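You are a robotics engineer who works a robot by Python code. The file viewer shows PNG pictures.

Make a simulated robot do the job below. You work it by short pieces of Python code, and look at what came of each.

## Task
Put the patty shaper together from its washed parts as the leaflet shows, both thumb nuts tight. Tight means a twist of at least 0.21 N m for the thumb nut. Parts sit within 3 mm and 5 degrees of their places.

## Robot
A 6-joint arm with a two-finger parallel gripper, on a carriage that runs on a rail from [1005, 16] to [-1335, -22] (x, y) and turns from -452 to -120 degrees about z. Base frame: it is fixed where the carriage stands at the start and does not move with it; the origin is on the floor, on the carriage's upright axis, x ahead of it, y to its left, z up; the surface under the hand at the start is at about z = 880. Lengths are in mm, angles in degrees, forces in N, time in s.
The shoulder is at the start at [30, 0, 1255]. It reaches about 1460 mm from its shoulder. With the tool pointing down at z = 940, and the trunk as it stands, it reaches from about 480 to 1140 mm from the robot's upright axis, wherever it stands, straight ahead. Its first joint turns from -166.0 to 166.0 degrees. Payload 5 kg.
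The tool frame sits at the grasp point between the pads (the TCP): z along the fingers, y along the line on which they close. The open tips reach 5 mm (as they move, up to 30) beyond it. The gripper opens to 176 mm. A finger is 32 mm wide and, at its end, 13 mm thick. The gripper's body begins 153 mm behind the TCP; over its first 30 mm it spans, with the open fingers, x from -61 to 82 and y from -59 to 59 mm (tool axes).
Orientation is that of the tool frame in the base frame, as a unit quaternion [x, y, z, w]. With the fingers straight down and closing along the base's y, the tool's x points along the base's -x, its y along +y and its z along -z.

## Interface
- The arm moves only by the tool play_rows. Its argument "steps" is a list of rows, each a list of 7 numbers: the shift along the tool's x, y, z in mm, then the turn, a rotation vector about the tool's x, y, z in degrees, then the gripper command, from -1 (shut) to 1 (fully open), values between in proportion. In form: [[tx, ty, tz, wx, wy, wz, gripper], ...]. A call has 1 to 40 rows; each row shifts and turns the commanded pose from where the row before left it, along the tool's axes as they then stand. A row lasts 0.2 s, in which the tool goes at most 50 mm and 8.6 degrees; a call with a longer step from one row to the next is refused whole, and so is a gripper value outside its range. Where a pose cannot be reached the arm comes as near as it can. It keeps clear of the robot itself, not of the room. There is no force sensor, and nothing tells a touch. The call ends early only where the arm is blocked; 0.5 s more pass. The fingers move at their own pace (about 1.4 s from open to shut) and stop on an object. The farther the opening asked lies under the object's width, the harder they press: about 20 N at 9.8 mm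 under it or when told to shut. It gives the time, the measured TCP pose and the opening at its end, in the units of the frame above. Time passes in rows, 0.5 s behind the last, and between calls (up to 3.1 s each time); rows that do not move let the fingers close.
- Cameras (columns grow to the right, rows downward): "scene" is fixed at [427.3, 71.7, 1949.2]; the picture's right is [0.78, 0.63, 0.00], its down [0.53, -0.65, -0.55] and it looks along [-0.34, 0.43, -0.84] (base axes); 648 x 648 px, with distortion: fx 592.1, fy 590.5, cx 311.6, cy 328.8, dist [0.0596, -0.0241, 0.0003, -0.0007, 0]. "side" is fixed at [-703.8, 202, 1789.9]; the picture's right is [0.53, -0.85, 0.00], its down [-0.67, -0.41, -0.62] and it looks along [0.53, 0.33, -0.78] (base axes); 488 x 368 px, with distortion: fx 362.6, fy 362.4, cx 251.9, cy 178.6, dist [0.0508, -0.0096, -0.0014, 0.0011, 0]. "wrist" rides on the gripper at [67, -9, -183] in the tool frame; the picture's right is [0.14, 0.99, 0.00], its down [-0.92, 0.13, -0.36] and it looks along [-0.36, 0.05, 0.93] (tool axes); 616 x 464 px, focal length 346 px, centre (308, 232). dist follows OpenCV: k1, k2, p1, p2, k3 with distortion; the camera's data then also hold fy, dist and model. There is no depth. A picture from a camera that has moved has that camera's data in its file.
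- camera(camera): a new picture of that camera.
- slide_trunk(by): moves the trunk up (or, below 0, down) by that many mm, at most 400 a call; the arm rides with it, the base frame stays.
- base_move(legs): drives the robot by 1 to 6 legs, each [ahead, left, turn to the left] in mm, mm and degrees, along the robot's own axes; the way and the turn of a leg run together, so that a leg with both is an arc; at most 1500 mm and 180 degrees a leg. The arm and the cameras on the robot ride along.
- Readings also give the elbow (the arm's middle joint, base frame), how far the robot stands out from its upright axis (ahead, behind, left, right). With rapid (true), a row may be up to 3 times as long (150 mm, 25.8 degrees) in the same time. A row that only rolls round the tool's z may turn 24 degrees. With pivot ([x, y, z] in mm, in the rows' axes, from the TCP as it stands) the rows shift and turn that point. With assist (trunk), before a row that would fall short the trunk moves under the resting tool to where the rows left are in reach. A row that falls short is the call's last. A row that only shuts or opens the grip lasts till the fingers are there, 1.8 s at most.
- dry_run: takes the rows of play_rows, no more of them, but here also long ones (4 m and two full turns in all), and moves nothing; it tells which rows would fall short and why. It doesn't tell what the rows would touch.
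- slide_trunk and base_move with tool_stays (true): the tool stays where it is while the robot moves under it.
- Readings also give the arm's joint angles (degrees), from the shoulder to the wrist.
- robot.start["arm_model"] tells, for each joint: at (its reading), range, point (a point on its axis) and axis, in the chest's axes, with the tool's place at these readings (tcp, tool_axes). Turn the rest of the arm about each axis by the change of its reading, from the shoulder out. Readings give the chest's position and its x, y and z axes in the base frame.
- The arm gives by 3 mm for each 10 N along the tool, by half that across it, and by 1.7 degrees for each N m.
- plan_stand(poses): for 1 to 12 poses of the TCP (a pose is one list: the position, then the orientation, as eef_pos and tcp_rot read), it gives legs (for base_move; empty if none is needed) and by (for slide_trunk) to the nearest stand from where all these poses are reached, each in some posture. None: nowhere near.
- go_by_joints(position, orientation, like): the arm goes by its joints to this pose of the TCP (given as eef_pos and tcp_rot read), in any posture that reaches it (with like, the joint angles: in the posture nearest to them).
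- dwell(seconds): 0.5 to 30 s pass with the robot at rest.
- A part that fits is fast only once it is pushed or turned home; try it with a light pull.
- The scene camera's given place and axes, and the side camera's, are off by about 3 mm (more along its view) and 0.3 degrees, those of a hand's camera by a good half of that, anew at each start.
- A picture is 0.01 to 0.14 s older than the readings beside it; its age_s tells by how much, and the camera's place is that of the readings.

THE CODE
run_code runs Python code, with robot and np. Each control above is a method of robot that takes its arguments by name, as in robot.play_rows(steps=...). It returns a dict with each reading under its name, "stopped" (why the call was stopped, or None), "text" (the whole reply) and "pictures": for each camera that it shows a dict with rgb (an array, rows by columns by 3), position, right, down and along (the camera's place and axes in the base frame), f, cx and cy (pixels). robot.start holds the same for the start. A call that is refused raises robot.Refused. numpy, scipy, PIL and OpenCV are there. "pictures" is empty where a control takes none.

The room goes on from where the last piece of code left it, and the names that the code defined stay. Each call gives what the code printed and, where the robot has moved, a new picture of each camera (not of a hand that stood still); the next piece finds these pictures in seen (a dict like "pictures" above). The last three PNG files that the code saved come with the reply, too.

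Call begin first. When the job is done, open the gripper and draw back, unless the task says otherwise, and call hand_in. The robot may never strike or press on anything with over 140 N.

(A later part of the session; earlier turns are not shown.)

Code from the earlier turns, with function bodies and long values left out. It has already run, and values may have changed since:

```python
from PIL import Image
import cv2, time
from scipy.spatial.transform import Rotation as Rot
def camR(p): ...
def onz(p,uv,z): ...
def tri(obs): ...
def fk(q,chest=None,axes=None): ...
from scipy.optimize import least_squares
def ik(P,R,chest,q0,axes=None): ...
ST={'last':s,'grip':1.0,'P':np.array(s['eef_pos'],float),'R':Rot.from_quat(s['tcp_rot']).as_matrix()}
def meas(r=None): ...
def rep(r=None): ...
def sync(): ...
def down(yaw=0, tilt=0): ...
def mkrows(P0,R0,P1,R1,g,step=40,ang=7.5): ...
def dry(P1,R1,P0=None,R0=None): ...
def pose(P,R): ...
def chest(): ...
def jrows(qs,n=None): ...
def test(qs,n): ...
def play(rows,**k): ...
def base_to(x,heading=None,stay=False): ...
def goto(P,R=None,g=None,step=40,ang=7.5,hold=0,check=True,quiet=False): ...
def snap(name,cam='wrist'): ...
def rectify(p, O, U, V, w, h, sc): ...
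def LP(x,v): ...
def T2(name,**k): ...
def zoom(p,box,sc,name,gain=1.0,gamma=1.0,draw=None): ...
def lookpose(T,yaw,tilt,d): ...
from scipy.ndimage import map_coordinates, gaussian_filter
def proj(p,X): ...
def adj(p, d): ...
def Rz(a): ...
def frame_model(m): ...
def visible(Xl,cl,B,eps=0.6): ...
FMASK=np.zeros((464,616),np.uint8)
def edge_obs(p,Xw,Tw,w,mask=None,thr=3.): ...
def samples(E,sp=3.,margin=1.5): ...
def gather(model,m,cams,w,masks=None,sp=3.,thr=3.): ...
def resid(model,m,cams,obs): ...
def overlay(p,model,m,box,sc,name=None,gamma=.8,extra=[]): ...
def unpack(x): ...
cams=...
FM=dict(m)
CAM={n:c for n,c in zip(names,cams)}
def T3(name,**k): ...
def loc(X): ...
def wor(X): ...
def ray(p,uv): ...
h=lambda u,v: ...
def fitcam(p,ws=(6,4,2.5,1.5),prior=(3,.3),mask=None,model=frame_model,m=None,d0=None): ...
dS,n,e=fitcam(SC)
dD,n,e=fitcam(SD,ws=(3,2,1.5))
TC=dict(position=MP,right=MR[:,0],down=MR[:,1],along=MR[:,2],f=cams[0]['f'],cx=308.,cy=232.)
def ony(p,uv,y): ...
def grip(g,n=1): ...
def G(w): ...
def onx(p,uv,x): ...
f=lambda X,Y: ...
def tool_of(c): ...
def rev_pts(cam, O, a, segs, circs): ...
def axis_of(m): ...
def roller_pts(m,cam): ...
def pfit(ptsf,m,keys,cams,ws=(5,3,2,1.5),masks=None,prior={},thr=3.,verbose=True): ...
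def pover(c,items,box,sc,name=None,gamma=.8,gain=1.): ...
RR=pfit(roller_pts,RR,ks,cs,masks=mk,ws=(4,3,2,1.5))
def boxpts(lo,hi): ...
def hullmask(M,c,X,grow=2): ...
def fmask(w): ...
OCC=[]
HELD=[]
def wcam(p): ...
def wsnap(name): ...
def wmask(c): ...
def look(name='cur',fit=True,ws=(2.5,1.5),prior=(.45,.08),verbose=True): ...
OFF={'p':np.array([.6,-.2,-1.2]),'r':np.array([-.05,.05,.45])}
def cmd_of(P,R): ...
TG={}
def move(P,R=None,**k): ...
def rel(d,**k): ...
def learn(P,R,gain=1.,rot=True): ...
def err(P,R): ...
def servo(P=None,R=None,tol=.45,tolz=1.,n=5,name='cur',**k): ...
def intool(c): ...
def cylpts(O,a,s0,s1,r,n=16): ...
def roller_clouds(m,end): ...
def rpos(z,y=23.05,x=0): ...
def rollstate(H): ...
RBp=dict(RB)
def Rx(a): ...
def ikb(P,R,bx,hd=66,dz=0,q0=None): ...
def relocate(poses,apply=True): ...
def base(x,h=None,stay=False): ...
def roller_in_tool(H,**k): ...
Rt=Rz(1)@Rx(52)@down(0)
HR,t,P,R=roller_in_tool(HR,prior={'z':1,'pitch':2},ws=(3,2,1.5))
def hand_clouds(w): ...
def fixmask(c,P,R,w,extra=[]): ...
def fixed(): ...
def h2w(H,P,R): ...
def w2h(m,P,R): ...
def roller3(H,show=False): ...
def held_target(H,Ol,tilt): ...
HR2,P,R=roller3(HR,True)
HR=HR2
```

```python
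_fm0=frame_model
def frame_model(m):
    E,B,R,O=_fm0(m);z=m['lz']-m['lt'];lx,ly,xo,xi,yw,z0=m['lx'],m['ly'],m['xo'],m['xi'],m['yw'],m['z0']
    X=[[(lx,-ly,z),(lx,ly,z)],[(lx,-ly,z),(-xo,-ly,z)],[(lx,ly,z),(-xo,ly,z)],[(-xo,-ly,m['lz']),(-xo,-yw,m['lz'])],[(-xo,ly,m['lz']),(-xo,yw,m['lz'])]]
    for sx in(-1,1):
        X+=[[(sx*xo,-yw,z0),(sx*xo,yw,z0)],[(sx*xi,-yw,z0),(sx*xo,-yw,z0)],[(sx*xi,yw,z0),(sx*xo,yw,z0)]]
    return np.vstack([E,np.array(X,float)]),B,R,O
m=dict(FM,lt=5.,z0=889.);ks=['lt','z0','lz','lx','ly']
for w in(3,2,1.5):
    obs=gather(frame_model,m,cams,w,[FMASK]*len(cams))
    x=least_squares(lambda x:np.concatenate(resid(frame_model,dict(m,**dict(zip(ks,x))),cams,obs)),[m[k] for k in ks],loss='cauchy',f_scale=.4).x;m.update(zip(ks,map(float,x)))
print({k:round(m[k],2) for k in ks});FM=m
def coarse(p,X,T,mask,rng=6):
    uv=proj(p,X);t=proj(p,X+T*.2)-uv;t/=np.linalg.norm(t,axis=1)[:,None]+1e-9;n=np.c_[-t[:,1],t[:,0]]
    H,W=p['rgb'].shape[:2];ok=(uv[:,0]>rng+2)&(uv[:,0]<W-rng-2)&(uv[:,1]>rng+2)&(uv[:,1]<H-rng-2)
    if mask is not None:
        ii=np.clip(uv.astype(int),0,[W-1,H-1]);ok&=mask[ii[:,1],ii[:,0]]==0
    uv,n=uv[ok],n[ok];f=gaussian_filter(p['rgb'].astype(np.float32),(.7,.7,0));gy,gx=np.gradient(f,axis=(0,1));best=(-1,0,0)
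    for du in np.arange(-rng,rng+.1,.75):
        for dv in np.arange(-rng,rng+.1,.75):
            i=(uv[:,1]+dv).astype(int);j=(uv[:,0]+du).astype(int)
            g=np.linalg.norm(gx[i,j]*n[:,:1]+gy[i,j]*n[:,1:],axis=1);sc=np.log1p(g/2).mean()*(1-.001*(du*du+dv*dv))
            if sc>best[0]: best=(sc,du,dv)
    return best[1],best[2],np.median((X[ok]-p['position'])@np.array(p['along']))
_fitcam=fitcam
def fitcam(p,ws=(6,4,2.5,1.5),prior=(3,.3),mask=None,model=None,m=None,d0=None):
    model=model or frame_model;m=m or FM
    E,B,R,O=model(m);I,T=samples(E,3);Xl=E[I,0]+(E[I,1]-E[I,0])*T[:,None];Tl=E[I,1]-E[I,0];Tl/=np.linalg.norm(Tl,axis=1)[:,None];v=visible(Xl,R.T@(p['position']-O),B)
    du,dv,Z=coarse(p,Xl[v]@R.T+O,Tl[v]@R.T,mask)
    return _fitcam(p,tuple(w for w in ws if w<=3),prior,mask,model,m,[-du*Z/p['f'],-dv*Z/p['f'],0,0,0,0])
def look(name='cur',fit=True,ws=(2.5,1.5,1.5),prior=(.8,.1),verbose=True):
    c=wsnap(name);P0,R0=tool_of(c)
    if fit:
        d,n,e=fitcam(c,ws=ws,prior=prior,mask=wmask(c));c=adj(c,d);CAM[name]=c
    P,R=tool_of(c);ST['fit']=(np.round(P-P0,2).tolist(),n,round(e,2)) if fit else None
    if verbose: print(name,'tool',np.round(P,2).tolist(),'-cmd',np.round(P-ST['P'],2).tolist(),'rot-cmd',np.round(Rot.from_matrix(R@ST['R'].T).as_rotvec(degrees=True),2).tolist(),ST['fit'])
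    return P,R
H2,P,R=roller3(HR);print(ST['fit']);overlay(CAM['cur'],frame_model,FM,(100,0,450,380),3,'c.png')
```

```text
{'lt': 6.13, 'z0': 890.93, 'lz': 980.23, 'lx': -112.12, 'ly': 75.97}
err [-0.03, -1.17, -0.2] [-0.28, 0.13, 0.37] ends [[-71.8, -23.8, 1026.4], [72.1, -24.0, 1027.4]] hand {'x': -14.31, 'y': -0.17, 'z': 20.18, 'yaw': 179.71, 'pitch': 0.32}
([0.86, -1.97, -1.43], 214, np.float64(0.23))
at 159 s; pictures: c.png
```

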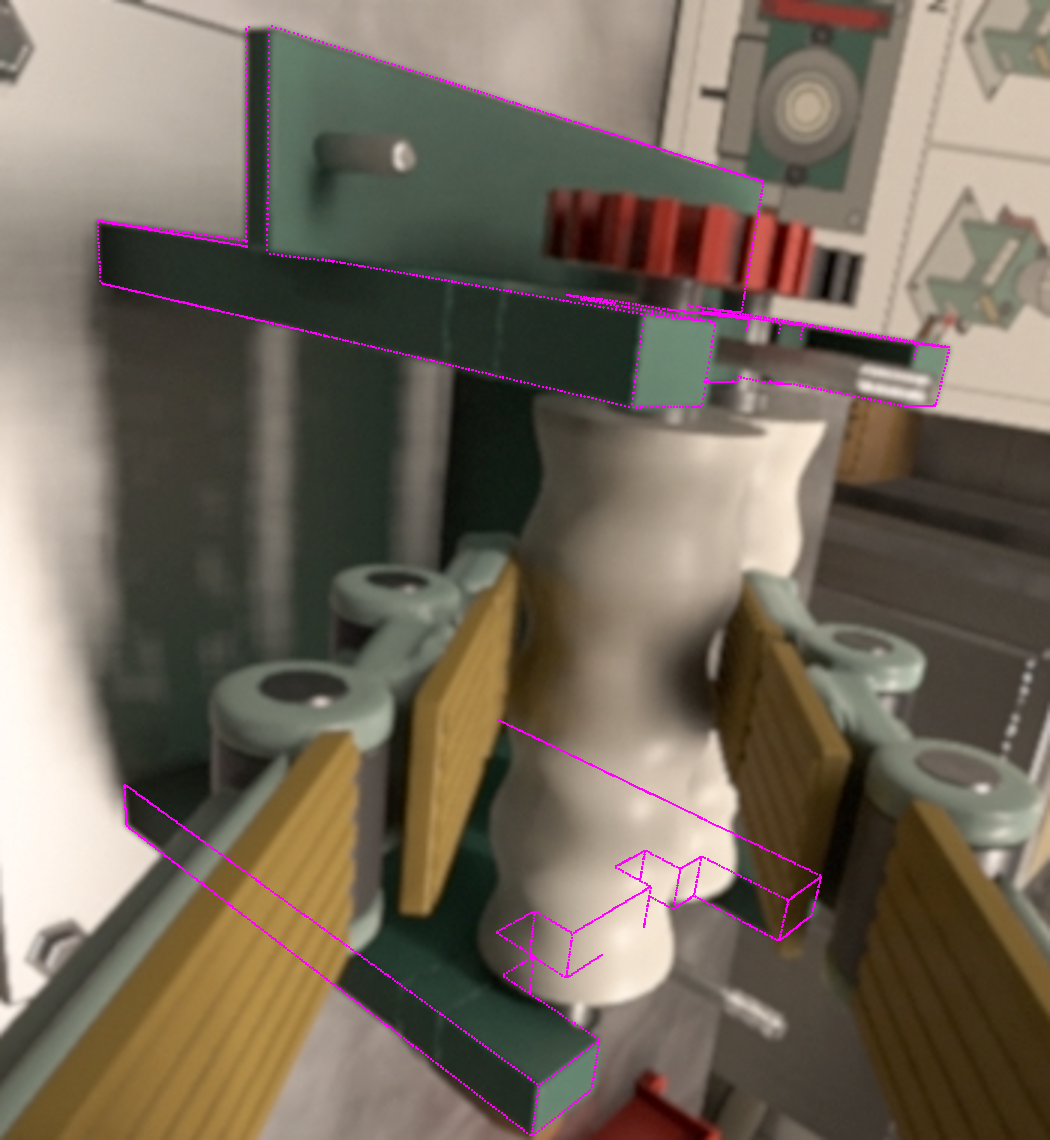

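```python
rel([0,.7,-4],step=3);roller3(HR)
rel([0,0,-4],step=3);roller3(HR)
```

```text
err [-0.11, -1.26, -0.68] [-0.13, 0.17, 0.31] ends [[-72.2, -23.8, 1022.7], [71.8, -23.3, 1022.9]] hand {'x': -14.05, 'y': -0.03, 'z': 19.74, 'yaw': 179.71, 'pitch': 0.77}
err [-0.95, -1.47, -0.64] [-0.26, 0.1, 0.49] ends [[-72.9, -23.3, 1018.5], [71.1, -23.4, 1019.0]] hand {'x': -14.17, 'y': 0.15, 'z': 20.06, 'yaw': 179.94, 'pitch': 0.44}
at 161 s; pictures: scene, wrist, side
```

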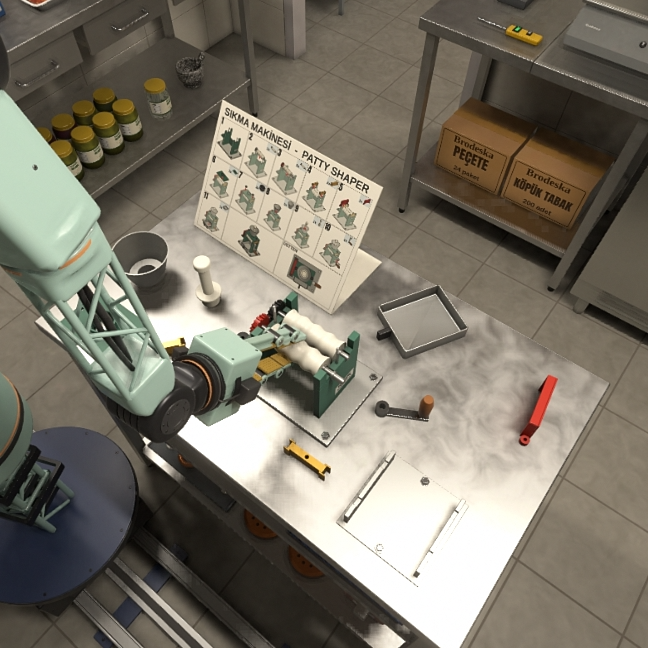

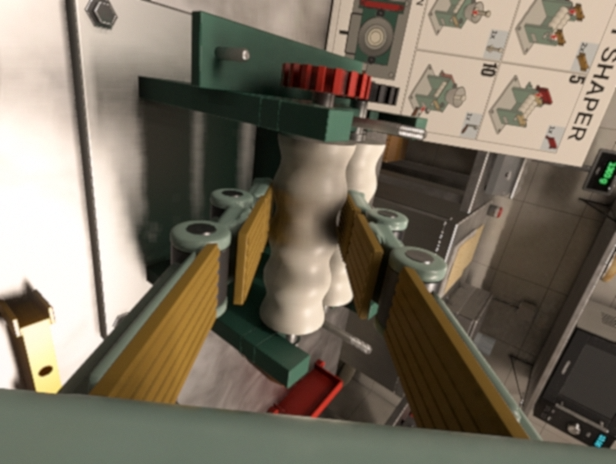

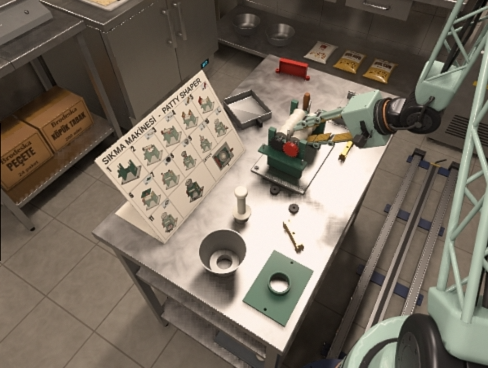

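```python
rel([.4,.2,-4.8],step=3);roller3(HR)
grip(G(58));rel(-TG['R'][:,2]*15,step=8);rel(-TG['R'][:,2]*60,step=25);HELD.clear()
rel([0,0,60]);move(wor([0,-20,1130]),down(1),g=1)
move(wor([-10,0,1105]),down(1),hold=2)
RRp=dict(RR);RRp.update(zip('xyz',wor([0,-23,1013.6])),yaw=1,pitch=0)
OCC[:]=roller_clouds(RBp,80)+roller_clouds(RRp,106)
P,R=look('a');learn(P,R);c=CAM['a'];sc,sd=fixed()
ms=[]
for m0 in(RBp,RRp):
    m=pfit(roller_pts,m0,['x','y','z','yaw','pitch'],[c,sc,sd],masks=[fmask(c['open']),fixmask(sc,P,R,176),fixmask(sd,P,R,176)],ws=(2,1.5));print(loc([m['x'],m['y'],m['z']]));ms.append(m)
pover(c,[(roller_pts,m) for m in ms],(170,10,450,330),4,'a.png')
```

```text
err [-0.86, -1.71, 0.15] [-0.2, 0.36, 0.41] ends [[-72.2, -22.5, 1014.4], [71.8, -23.5, 1014.7]] hand {'x': -14.39, 'y': 0.26, 'z': 20.52, 'yaw': 179.99, 'pitch': 0.07}
a tool [46.36, 510.69, 1105.2] -cmd [2.54, 0.96, 1.2] rot-cmd [-0.16, 0.13, 0.03] ([0.99, -0.37, 0.52], 286, np.float64(0.13))
{'x': 57.36, 'y': 534.33, 'z': 1014.15, 'yaw': 0.86, 'pitch': 0.55} n 465 med 0.31
[   0.6   23.2 1014.2]
{'x': 57.23, 'y': 488.41, 'z': 1014.27, 'yaw': 0.66, 'pitch': 0.42} n 419 med 0.26
[  -0.3  -22.7 1014.3]
at 168 s; pictures: scene, wrist, side, a.png
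```

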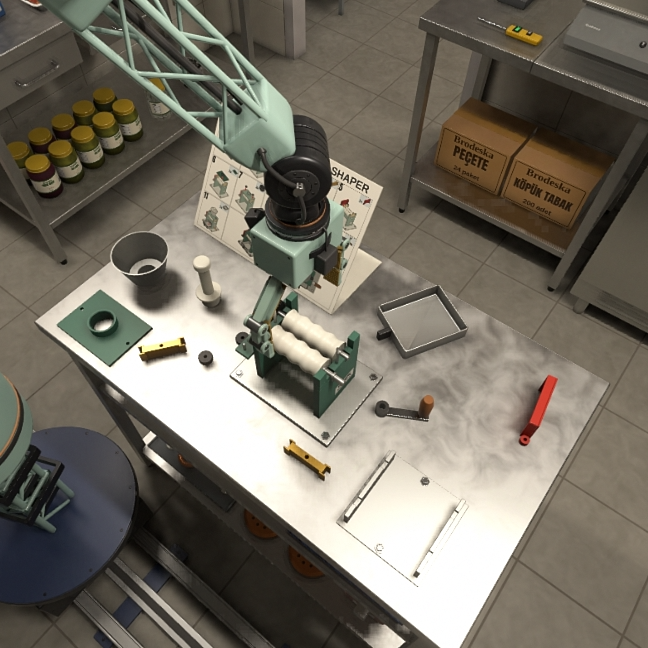

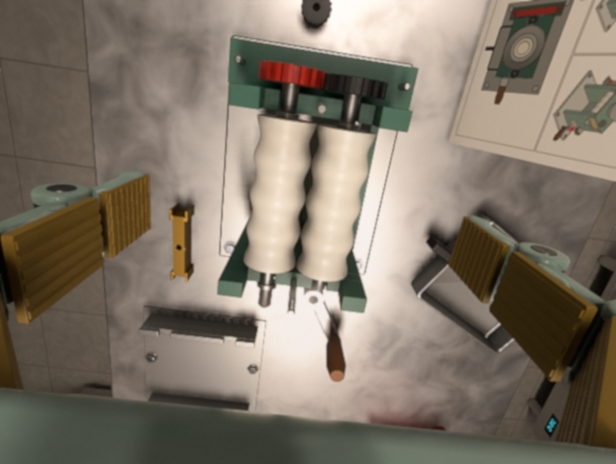

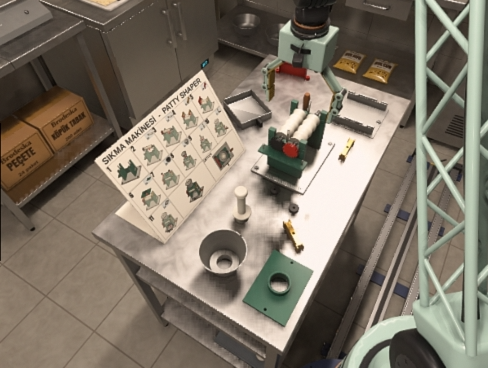

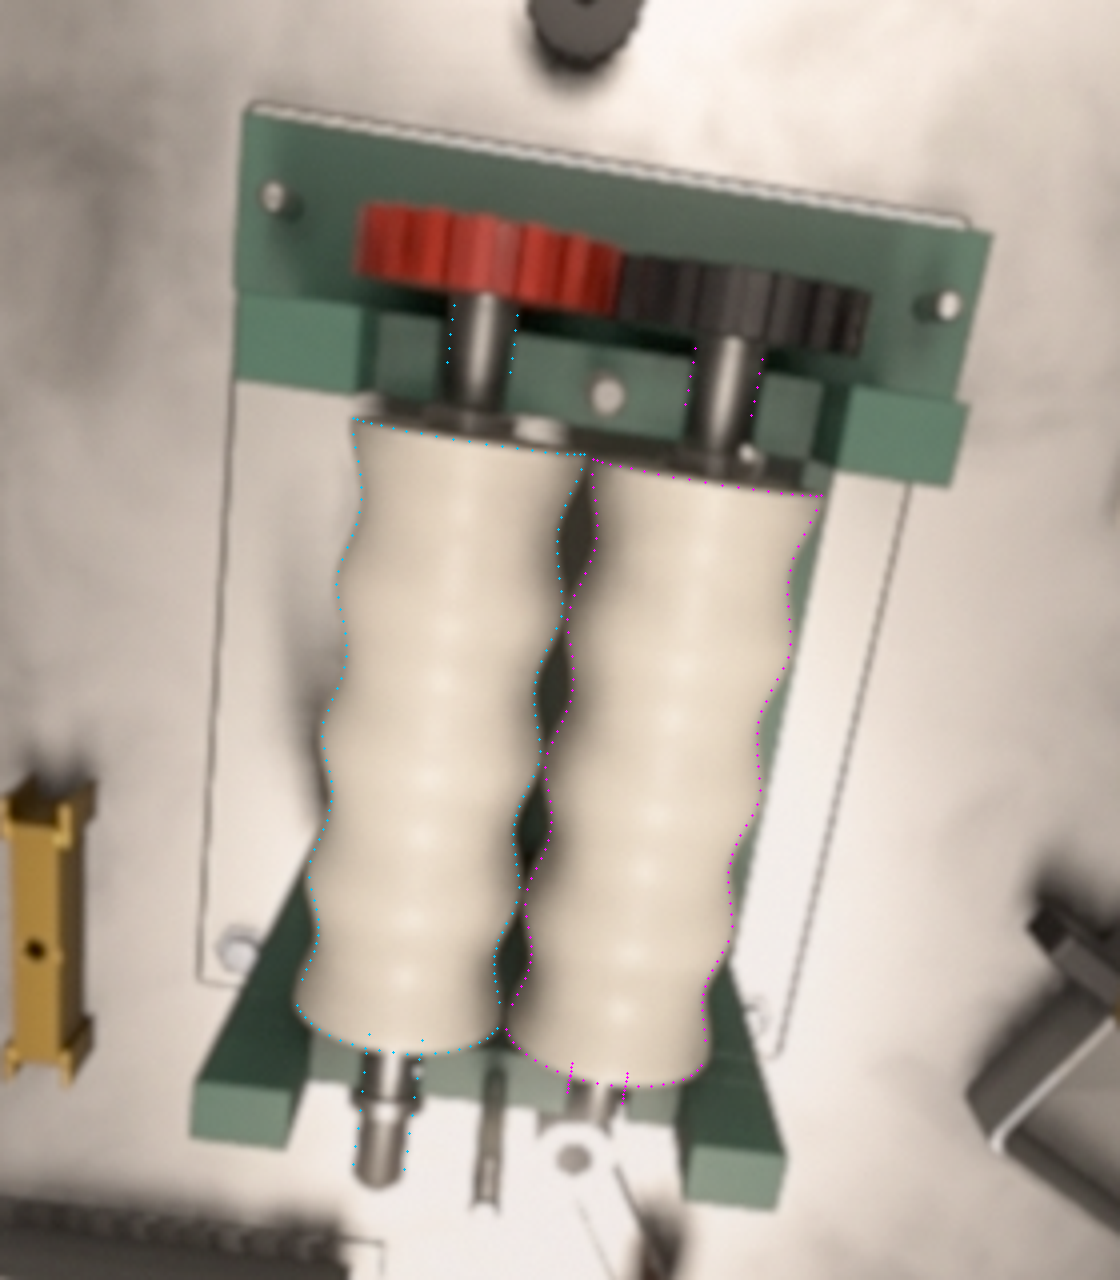

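```python
move([171,373,1090],down(1))
for i,(yw,tl,d) in enumerate([(0,0,75),(90,15,75),(150,0,75)]):
    P,R=lookpose([171,373,900],yw,tl,d)
    if i==2: P=P+[0,-10,10]
    move(P,R,hold=2);wsnap('C%d'%i);rep()
    zoom(CAM['C%d'%i],(220,140,400,320),6,'abc'[i]+'.png',gamma=.9)
```

```text
t 170.5 pos [150.1 370.4 973.6] cmd [141.5 368.3 968.6] drot [1.79, 0.13, -2.15] open 177.7 q [84.2, 41.9, 0.0, 111.9, 3.7, 25.2, 27.1] stop None
!! ['stopped in row 5: the arm was blocked; the commanded pose is now the measured one'] stopped in row 5: the arm was blocked; the commanded pose is now the measured one
t 171.7 pos [168.2 368.9 972.1] cmd [168.2 368.9 972.1] drot [0.0, 0.0, 0.0] open 175.7 q [85.5, 43.0, 0.0, 108.8, 5.0, 28.2, 12.6] stop stopped in row 5: the arm was blocked; the commanded pose is now the measured one
Traceback (most recent call last):
  File "code37", line 6, in <module>
    move(P,R,hold=2);wsnap('C%d'%i);rep()
    ~~~~^^^^^^^^^^^^
  File "code23", line 7, in move
    k.setdefault('quiet',True);goto(*cmd_of(P,R),**k)
                               ~~~~^^^^^^^^^^^^^^^^^^
  File "code10", line 12, in goto
    if not ok: raise RuntimeError('move fell short')
               ^^^^^^^^^^^^^^^^^^^^^^^^^^^^^^^^^^^^^
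RuntimeError: move fell short
at 172 s; pictures: scene, wrist, side, a.png
```

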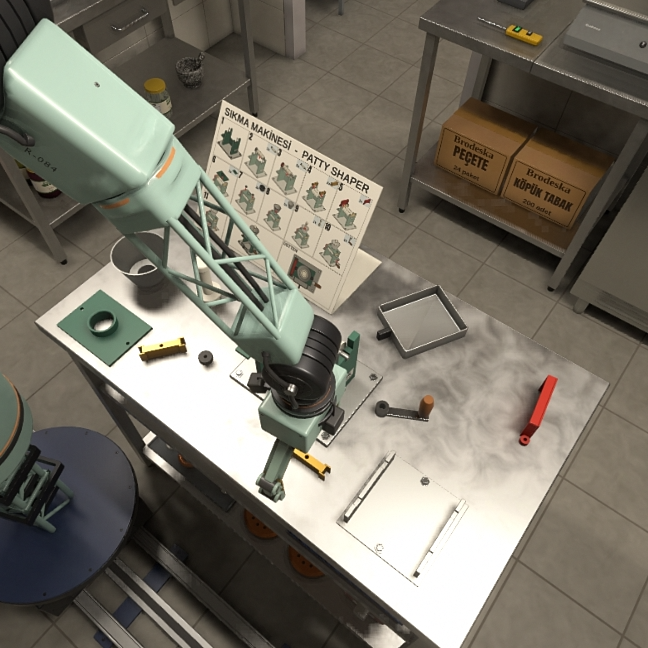

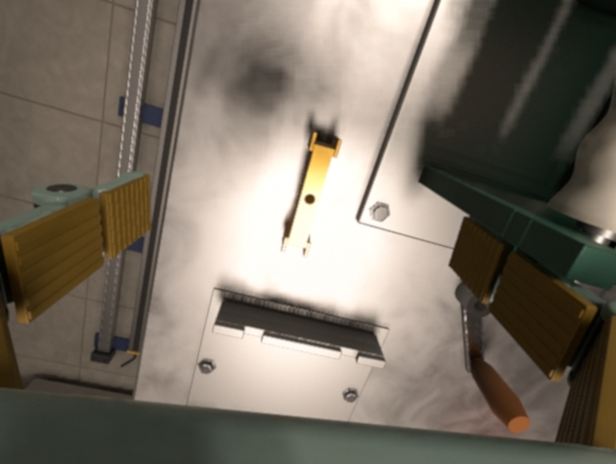

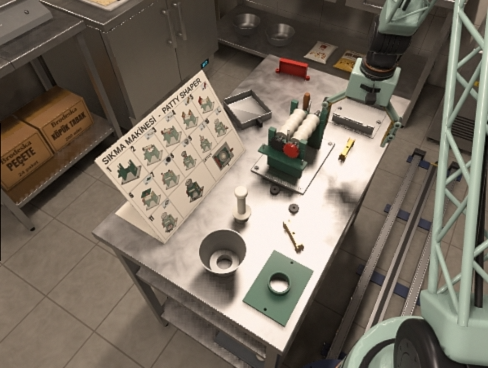

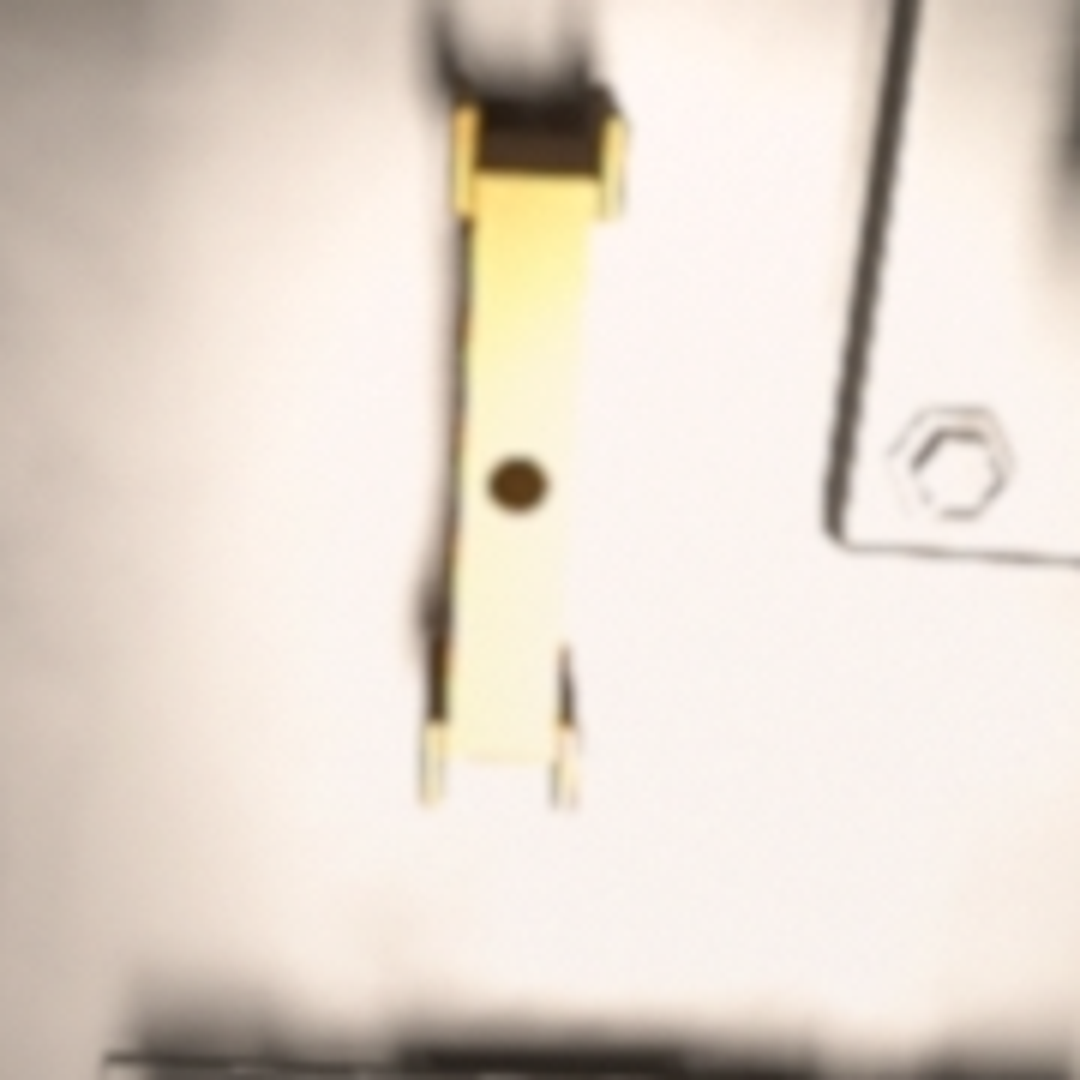

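```python
P,R=meas();print(P)
goto(P+[12,-35,0],R,step=12)
goto(ST['P']+[0,0,140],R,step=35)
TG['P'],TG['R']=ST['P'].copy(),ST['R'].copy()
move(wor([-10,0,1130]),down(1));move(wor([-10,0,1105]),down(1),hold=2)
P,R=look('a');learn(P,R);c=CAM['a'];sc,sd=fixed()
print('scene refit',fitcam(sc,ws=(2,1.5),mask=fixmask(sc,P,R,176,OCC)))
ms=[]
for m0 in(RBp,RRp):
    m=pfit(roller_pts,m0,['x','y','z','yaw','pitch'],[c,sc,sd],masks=[fmask(c['open']),fixmask(sc,P,R,176),fixmask(sd,P,R,176)],ws=(2,1.5));print(loc([m['x'],m['y'],m['z']]));ms.append(m)
```

```text
[168.2 368.9 972.1]
t 172.9 pos [183.6 333.4 975.2] cmd [180.2 333.9 972.1] drot [0.43, -0.81, 2.17] open 175.9 q [88.3, 42.4, 0.0, 109.9, 5.4, 26.9, 7.1] stop None
t 174.1 pos [ 181.5  334.2 1112.8] cmd [ 180.2  333.9 1112.1] drot [0.23, -1.17, 2.05] open 175.9 q [88.2, 32.7, 0.0, 107.1, 3.4, 39.2, 9.5] stop None
a tool [42.38, 505.4, 1104.72] -cmd [-2.19, -4.61, 0.91] rot-cmd [0.0, -0.78, 2.11] ([0.45, -0.15, -0.83], 312, np.float64(0.15))
scene refit (array([ 0.3,  0.2,  0.5,  0. , -0. ,  0. ]), 290, np.float64(0.09965919573314339))
{'x': 57.52, 'y': 534.25, 'z': 1014.12, 'yaw': 0.91, 'pitch': 0.43} n 466 med 0.29
[   0.8   23.1 1014.1]
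{'x': 57.15, 'y': 488.25, 'z': 1014.11, 'yaw': 1.27, 'pitch': 0.5} n 430 med 0.24
[  -0.4  -22.9 1014.1]
at 177 s; pictures: scene, wrist, side
```

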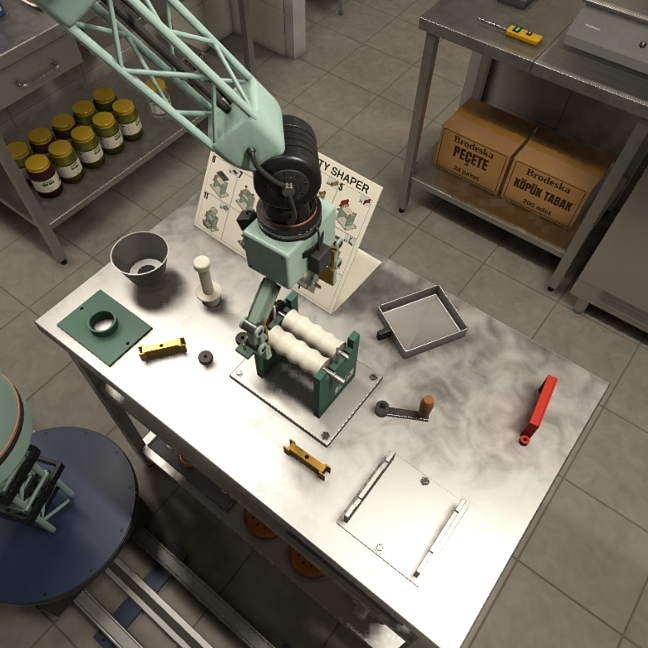

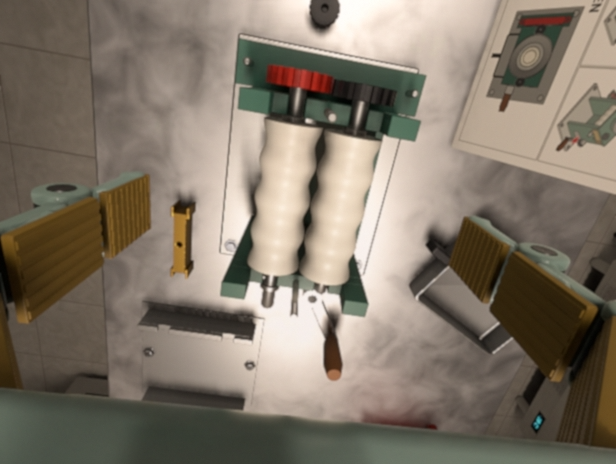

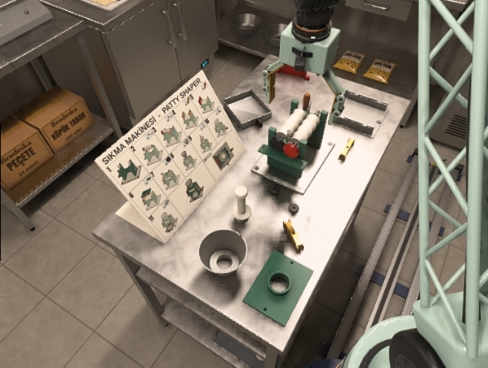

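```python
def rebase(P,R):
    ST['P'],ST['R']=P.copy(),R.copy();OFF['p']=np.zeros(3);OFF['r']=np.zeros(3)
rebase(P,R)
def surf(lo,hi,sp=6):
    g=[np.linspace(a,b,max(2,int(np.ceil((b-a)/sp))+1)) for a,b in zip(lo,hi)]
    X=np.stack(np.meshgrid(*g,indexing='ij'),-1).reshape(-1,3)
    return X[(np.isclose(X,lo)|np.isclose(X,hi)).any(1)]
def tipz(w): return np.interp(w,[0,30,50,80,120,176],[28,29.5,30,29,21.5,5])
def hand_pts(w):
    tip=tipz(w);L=[]
    for sg in(-1,1):
        for lo,hi in [((-16,w/2,tip-15),(17,w/2+13.5,tip)),((-16,w/2,tip-42),(17,w/2+17,tip-15)),((-20,w/2+2,tip-66),(21,w/2+29,tip-38)),((-16,w/2-w*.03,tip-112),(17,w/2+24,tip-42)),((-20,w/2+2-w*.08,tip-120),(21,w/2+30,tip-90)),((-16,w*.2+8,-153),(18,max(w/2+25,55),tip-115))]:
            X=surf(lo,hi,5);X[:,1]*=sg;L.append(X)
    L+=[surf((-61,-59,-183),(82,59,-153),10),surf((-100,-70,-270),(110,70,-183),12),surf((45,-35,-225),(100,20,-165),8),surf((-80,-80,-420),(80,80,-270),15)]
    return np.vstack(L)
OB={}
def obox(name,lo,hi,O=(0,0,0),R=np.eye(3)): OB[name]=('b',(np.array(lo)+hi)/2.,(np.array(hi)-lo)/2.,np.array(O,float),R)
def fbox(name,lo,hi): obox(name,lo,hi,[FM['x'],FM['y'],0],Rz(FM['yaw']))
def ocyl(name,O,a,s0,s1,r): OB[name]=('c',np.array(O,float),np.array(a,float),s0,s1,r)
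def sdf(o,X):
    if o[0]=='b':
        q=np.abs((X-o[3])@o[4]-o[1])-o[2]
    else:
        d=X-o[1];s_=d@o[2];q=np.c_[np.linalg.norm(d-s_[:,None]*o[2],axis=1)-o[5],np.abs(s_-(o[3]+o[4])/2)-(o[4]-o[3])/2]
    return np.linalg.norm(np.maximum(q,0),axis=1)+np.minimum(q.max(1),0)
obox('table',(-470,240,800),(560,900,880))
fbox('base',(-125,-95,870),(125,95,890))
ax=Rz(FM['yaw'])[:,0];ez=np.array([0,0,1.])
for sx,n in((-1,'L'),(1,'R')):
    lo,hi=sorted((sx*65.2,sx*79))
    fbox('wall'+n,(lo,-60,880),(hi,60,1020));fbox('postF'+n,(lo,-60,1000),(hi,-40.3,1048.7));fbox('postB'+n,(lo,40.3,1000),(hi,60,1048.7))
    ocyl('stud'+n,wor([sx*72,0,0]),ez,1015,1071,3)
    for sy in(-1,1): ocyl('bolt%s%d'%(n,sy),wor([sx*110,sy*80,0]),ez,880,897,9)
fbox('ledge',(-112.5,-76,974),(-79,76,980.5));fbox('back',(-66,48,880),(66,60,935))
for sy,n in((-1,'F'),(1,'B')):
    ocyl('pin'+n,wor([-96.5,sy*65,0]),ez,980,1000,3)
    O=wor([0,sy*23,1014]);ocyl('roller'+n,O,ax,-61,61,22.5);ocyl('gear'+n,O,ax,-97,-84,25.5);ocyl('shaft'+n,O,ax,-90,106 if sy<0 else 80,6)
obox('rack',(280,325,870),(448,490,925))
obox('cap1',(-48,-10,870),(48,10,910),(171,373,0),Rz(3));obox('cap2',(-48,-10,870),(48,10,910),(-217,374,0),Rz(50))
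ocyl('nut1',(-133.7,412,0),ez,870,897,14);ocyl('nut2',(-103.5,494.4,0),ez,870,897,14)
ocyl('pusher',(-232,532,0),ez,870,1018,19);ocyl('pusher2',(-232,532,0),ez,870,925,29)
ocyl('hopper',(-375,475,0),ez,870,975,62);obox('lid',(-82,-62,870),(82,62,905),(-352,335,0),Rz(0))
obox('crank',(-14,-14,870),(95,14,905),(222,547,0),Rz(28));ocyl('crankh',(291,588,0),ez,870,955,14)
obox('tray',(-110,-75,870),(80,75,912),(165,775,0),Rz(56));obox('guard',(-16,-78,870),(16,78,945),(452,725,0),Rz(-5))
obox('leaflet',(-428,0,-12),(8,306,2),(0,675,880),Rx(63.1));obox('leaflet2',(-428,672,870),(8,860,884))
HELDC=[]
def clearance(P0,R0,P1,R1,w,w1=None,ignore=()):
    X=hand_pts(w)
    if w1 is not None and abs(w1-w)>3: X=np.vstack([X,hand_pts(w1),hand_pts((w+w1)/2)])
    X=np.vstack([X]+HELDC)
    rv=Rot.from_matrix(R0.T@R1).as_rotvec();n=int(max(1,np.linalg.norm(P1-P0)/8,np.degrees(np.linalg.norm(rv))/3));res={}
    for i in range(n+1):
        P=P0+(P1-P0)*i/n;R=R0@Rot.from_rotvec(rv*i/n).as_matrix();Y=X@R.T+P;Y=Y[Y[:,2]<1190]
        if not len(Y): continue
        for k,o in OB.items():
            if any(k.startswith(g) for g in ignore): continue
            if sdf(o,Y[::25]).min()>90 : continue
            res[k]=min(res.get(k,1e9),sdf(o,Y).min())
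    return sorted([(round(float(v),1),k) for k,v in res.items()])
IGN=[]
def move(P,R=None,margin=4,ignore=(),show=False,**k):
    R=TG['R'] if R is None else R;P=np.array(P,float)
    P0=ST['P']+OFF['p'];R0=Rot.from_rotvec(np.radians(OFF['r'])).as_matrix()@ST['R']
    w=ST['last']['opening'];w1=(k['g']+1)*88 if k.get('g') is not None else None
    cl=clearance(P0,R0,P,R,w,w1,tuple(ignore)+tuple(IGN))
    if show: print('clear',cl[:4])
    if cl and cl[0][0]<margin: raise RuntimeError('too near: %s'%cl[:4])
    TG['P']=P;TG['R']=R;k.setdefault('quiet',True);goto(*cmd_of(P,R),**k)
t0=time.time();P_,R_=lookpose([171,373,900],0,0,75);print(clearance(np.array([171,373,1090.]),down(1),P_,R_,176)[:5],time.time()-t0)
grip(G(70))
move([185,360,1100],down(1),show=True)
for i,(yw,tl,d) in enumerate([(90,20,85),(160,0,85),(40,0,85)]):
    P,R=lookpose([171,373,900],yw,tl,d)
    print(clearance(TG['P'],TG['R'],P,R,70)[:3])
```

```text
[(-6.6, 'postFR'), (-6.6, 'wallR'), (-2.8, 'shaftF'), (4.1, 'rollerF'), (21.7, 'studR')] 0.28612279891967773
clear [(19.2, 'studR'), (23.5, 'postFR'), (36.7, 'rollerF'), (38.1, 'rollerB')]
[(36.7, 'cap1'), (50.4, 'table'), (53.9, 'postFR')]
[(41.3, 'cap1'), (43.5, 'postFR'), (51.9, 'rack')]
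[(35.2, 'postFR'), (35.2, 'wallR'), (39.7, 'cap1')]
at 181 s; pictures: scene, wrist, side
```

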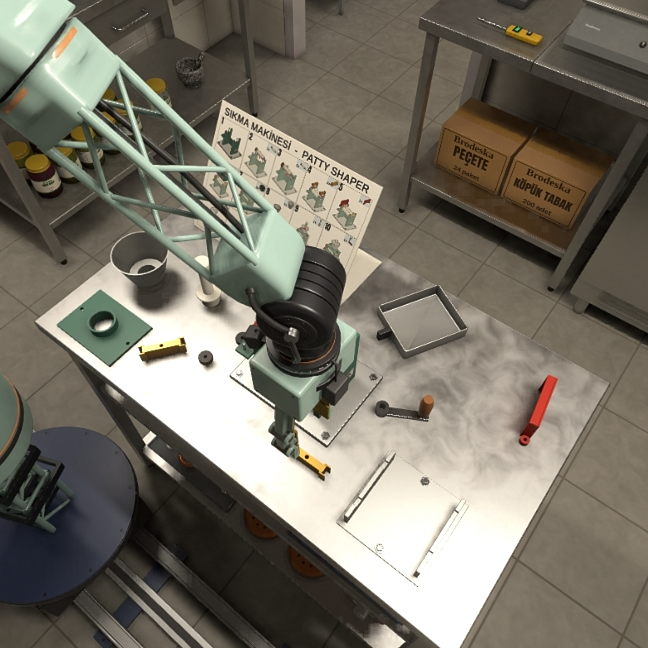

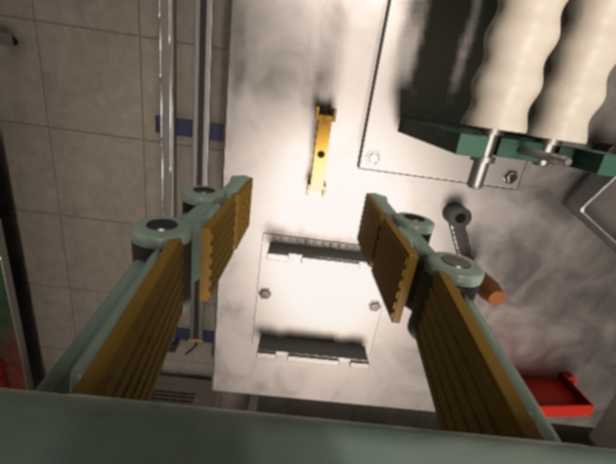

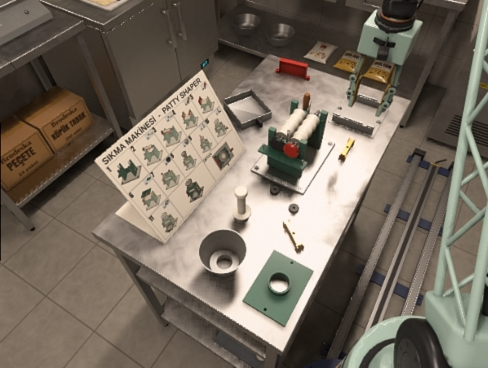

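```python
def lookat(T,yaw,tilt,dist,uv=(320,125)):
    R=down(yaw,tilt);o,v=ray(TC,uv);return np.array(T,float)-R@(o+v*dist),R
for i,(yw,tl,d) in enumerate([(40,10,270),(90,35,275),(160,15,270)]):
    P,R=lookat([171,373,900],yw,tl,d)
    move(P,R,hold=2,margin=12);wsnap('C%d'%i);print(P)
    zoom(CAM['C%d'%i],(230,45,410,205),6,'abc'[i]+'.png',gamma=.9)
```

```text
[198.5 391.9 993.3]
[ 174.4  360.5 1002.5]
[148.6 384.5 995.8]
at 187 s; pictures: scene, wrist, side, a.png, b.png, c.png
```

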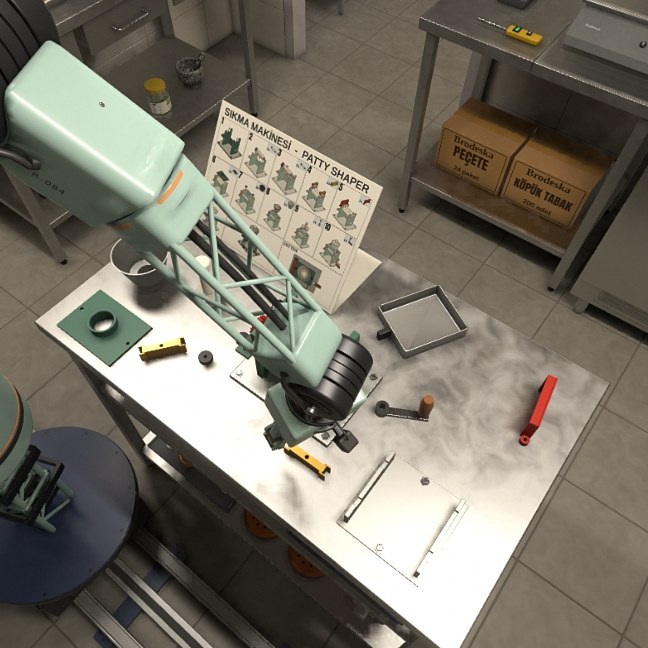

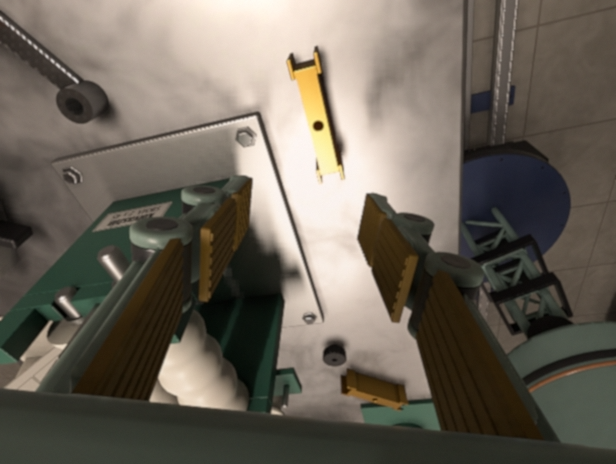

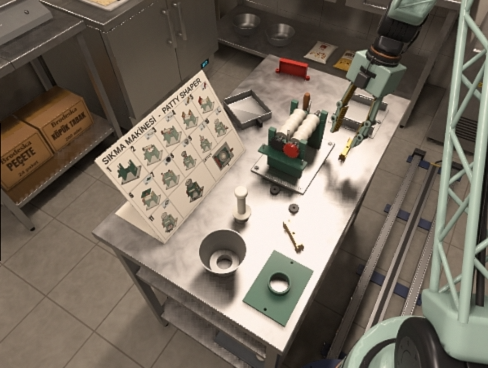

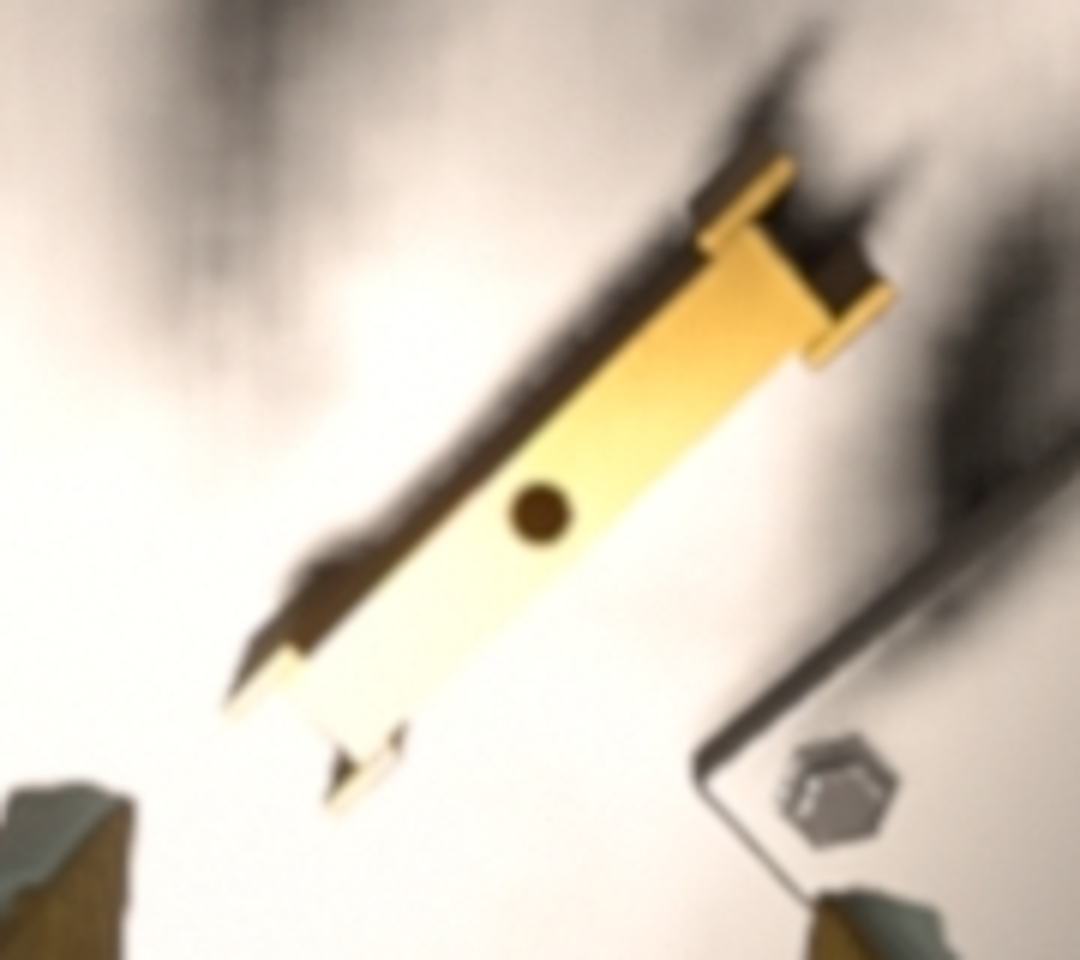

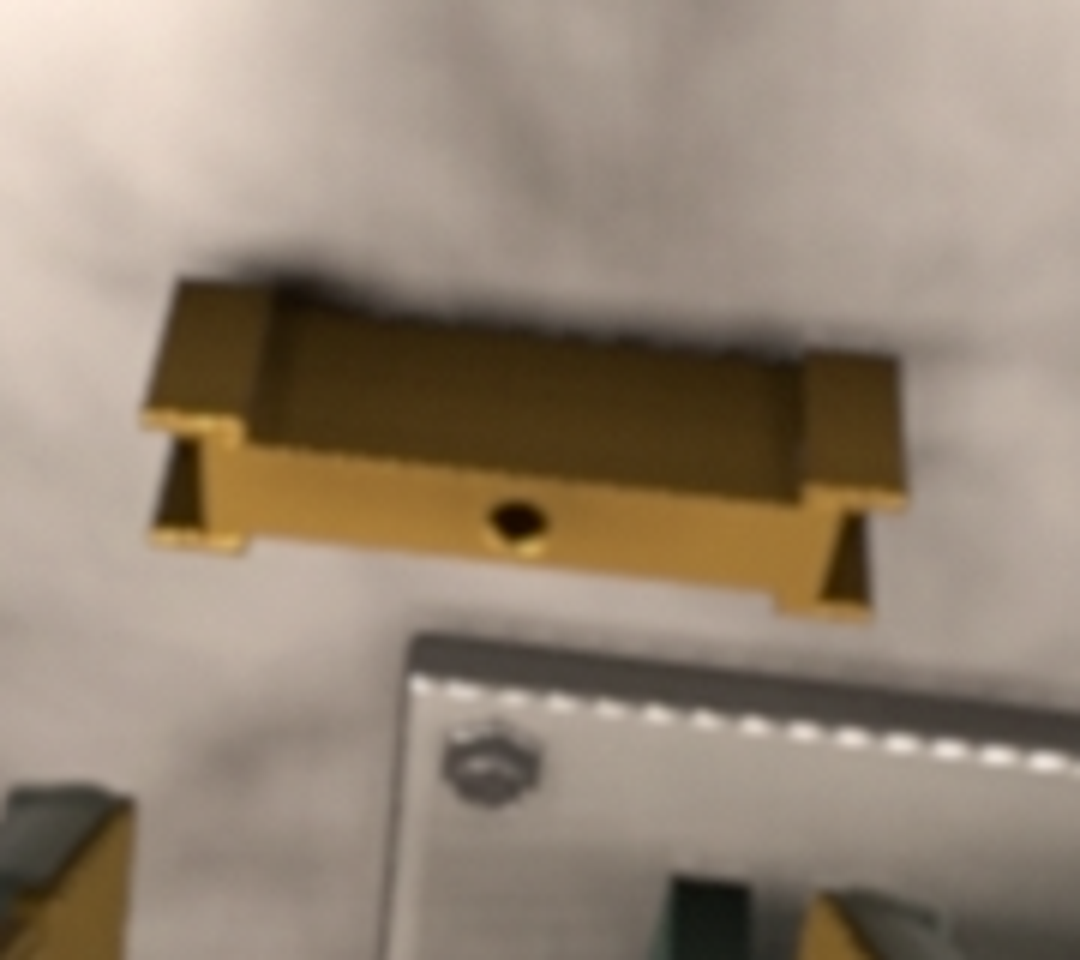

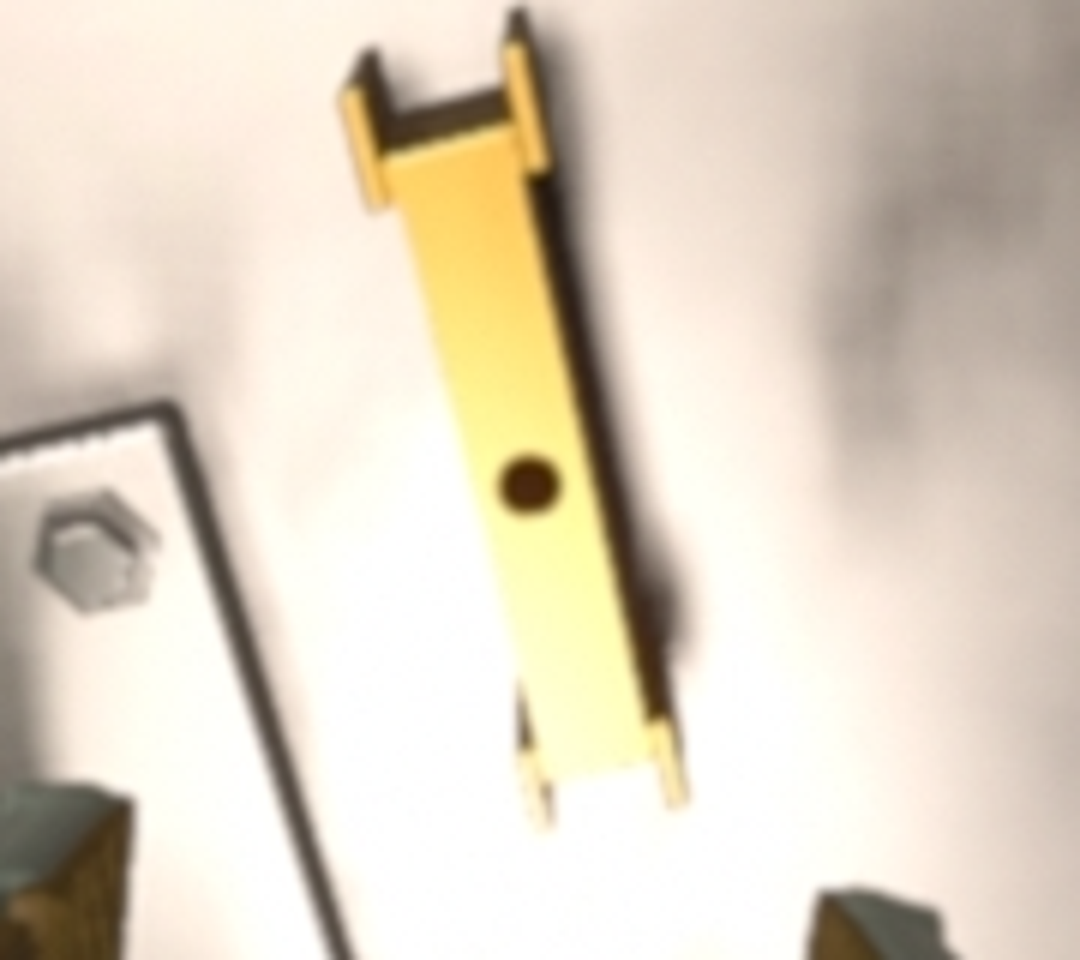

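```python
def Rof(m): return m['R0']@Rot.from_rotvec([m['rx'],m['ry'],m['rz']],degrees=True).as_matrix()
def Oof(m): return np.array([m['x'],m['y'],m['z']],float)
def setpose(m,O,R): return dict(m,x=float(O[0]),y=float(O[1]),z=float(O[2]),R0=np.array(R),rx=0.,ry=0.,rz=0.)
def xf(m,P,R): return setpose(m,P+R@Oof(m),R@Rof(m))
def ixf(m,P,R): return xf(m,-R.T@P,R.T)
def mkpts(shape,sp=1.5):
    cache={}
    def f(m,cam):
        E,B,Cs=shape(m);E=np.array(E,float).reshape(-1,2,3);B=np.array(B,float).reshape(-1,2,3)
        if 'IT' not in cache: cache['IT']=samples(E,sp,1.0) if len(E) else (np.zeros(0,int),np.zeros(0))
        I,T=cache['IT'];X=[E[I,0]+(E[I,1]-E[I,0])*T[:,None]];D=E[I,1]-E[I,0];Tn=[D/np.linalg.norm(D,axis=1)[:,None]]
        for (cx,cy,cz),r,n in Cs:
            th=np.arange(n)*2*np.pi/n;X.append(np.c_[cx+r*np.cos(th),cy+r*np.sin(th),cz+0*th]);Tn.append(np.c_[-np.sin(th),np.cos(th),0*th])
        X=np.vstack(X);Tn=np.vstack(Tn);R=Rof(m);O=Oof(m)
        return X@R.T+O,Tn@R.T,visible(X,R.T@(cam['position']-O),B)
    return f
def bx(a,b): return [np.minimum(a,b),np.maximum(a,b)]
def cap_shape(m):
    L,W,H,e0,e1,W2=[m[k] for k in('L','W','H','e0','e1','W2')];E=[];B=[bx((-L,-W,-H),(L,W,0))]
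    for sy in(-1,1):
        for z in(0,-H): E.append([(-e0,sy*W,z),(e0,sy*W,z)])
        for sx in(-1,1):
            B.append(bx((sx*e0,sy*W,-H),(sx*e1,sy*W2,0)))
            for z in(0,-H):
                E+=[[(sx*e0,sy*W2,z),(sx*e1,sy*W2,z)],[(sx*L,sy*W,z),(sx*e1,sy*W,z)],[(sx*e1,sy*W,z),(sx*e1,sy*W2,z)],[(sx*e0,sy*W,z),(sx*e0,sy*W2,z)]]
            E+=[[(sx*e1,sy*W2,0),(sx*e1,sy*W2,-H)],[(sx*e0,sy*W2,0),(sx*e0,sy*W2,-H)]]
    for sx in(-1,1): E.append([(sx*L,-W,0),(sx*L,W,0)])
    return E,B,[((0,0,0),m['rh'],20)]
cap_pts=mkpts(cap_shape)
q=lambda X,Y:(230+X/6,45+Y/6)
X=T3('hole',C0=q(541,513),C1=q(519,524),C2=q(530,485))
T3('ear',C0=q(790,160),C1=q(908,503),C2=q(681,806));T3('ear2',C0=q(228,715),C1=q(143,424),C2=q(513,42))
CP1=setpose(dict(L=39.5,W=7.5,H=28.,e0=35.,e1=47.,W2=10.,rh=3.8),X,Rz(2))
cs=[CAM['C%d'%i] for i in range(3)];mk=[fmask(70)]*3
CP1=pfit(cap_pts,CP1,['x','y','z','rz'],cs,masks=mk,ws=(4,3))
CP1=pfit(cap_pts,CP1,['x','y','z','rz','L','W','H','e0','e1','W2','rh'],cs,masks=mk,ws=(2.5,2,1.5))
W=Image.new('RGB',(1440,1280))
for i in range(3): W.paste(pover(cs[i],[(cap_pts,CP1)],(230,45,410,205),4),(720*(i%2),640*(i//2)))
W.save('a.png')
```

```text
hole [170.7 374.  907.3] local [ 111.2 -139.1  907.3] [[0.1, 1.1], [-0.0, -0.8], [0.3, 0.7]]
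ear [124.3 362.9 907. ] local [  64.5 -149.3  907. ] [[-0.2, 1.0], [0.2, -0.7], [0.1, 0.6]]
ear2 [217.8 366.5 907.3] local [ 158.1 -147.4  907.3] [[-0.0, 1.1], [-0.5, -1.2], [0.2, 1.7]]
{'x': 170.72, 'y': 373.79, 'z': 907.21, 'rz': 0.41} n 803 med 0.67
{'x': 170.69, 'y': 373.74, 'z': 907.91, 'rz': 0.14, 'L': 39.43, 'W': 7.08, 'H': 30.04, 'e0': 33.92, 'e1': 46.94, 'W2': 10.47, 'rh': 3.18} n 759 med 0.29
at 187 s; pictures: a.png
```

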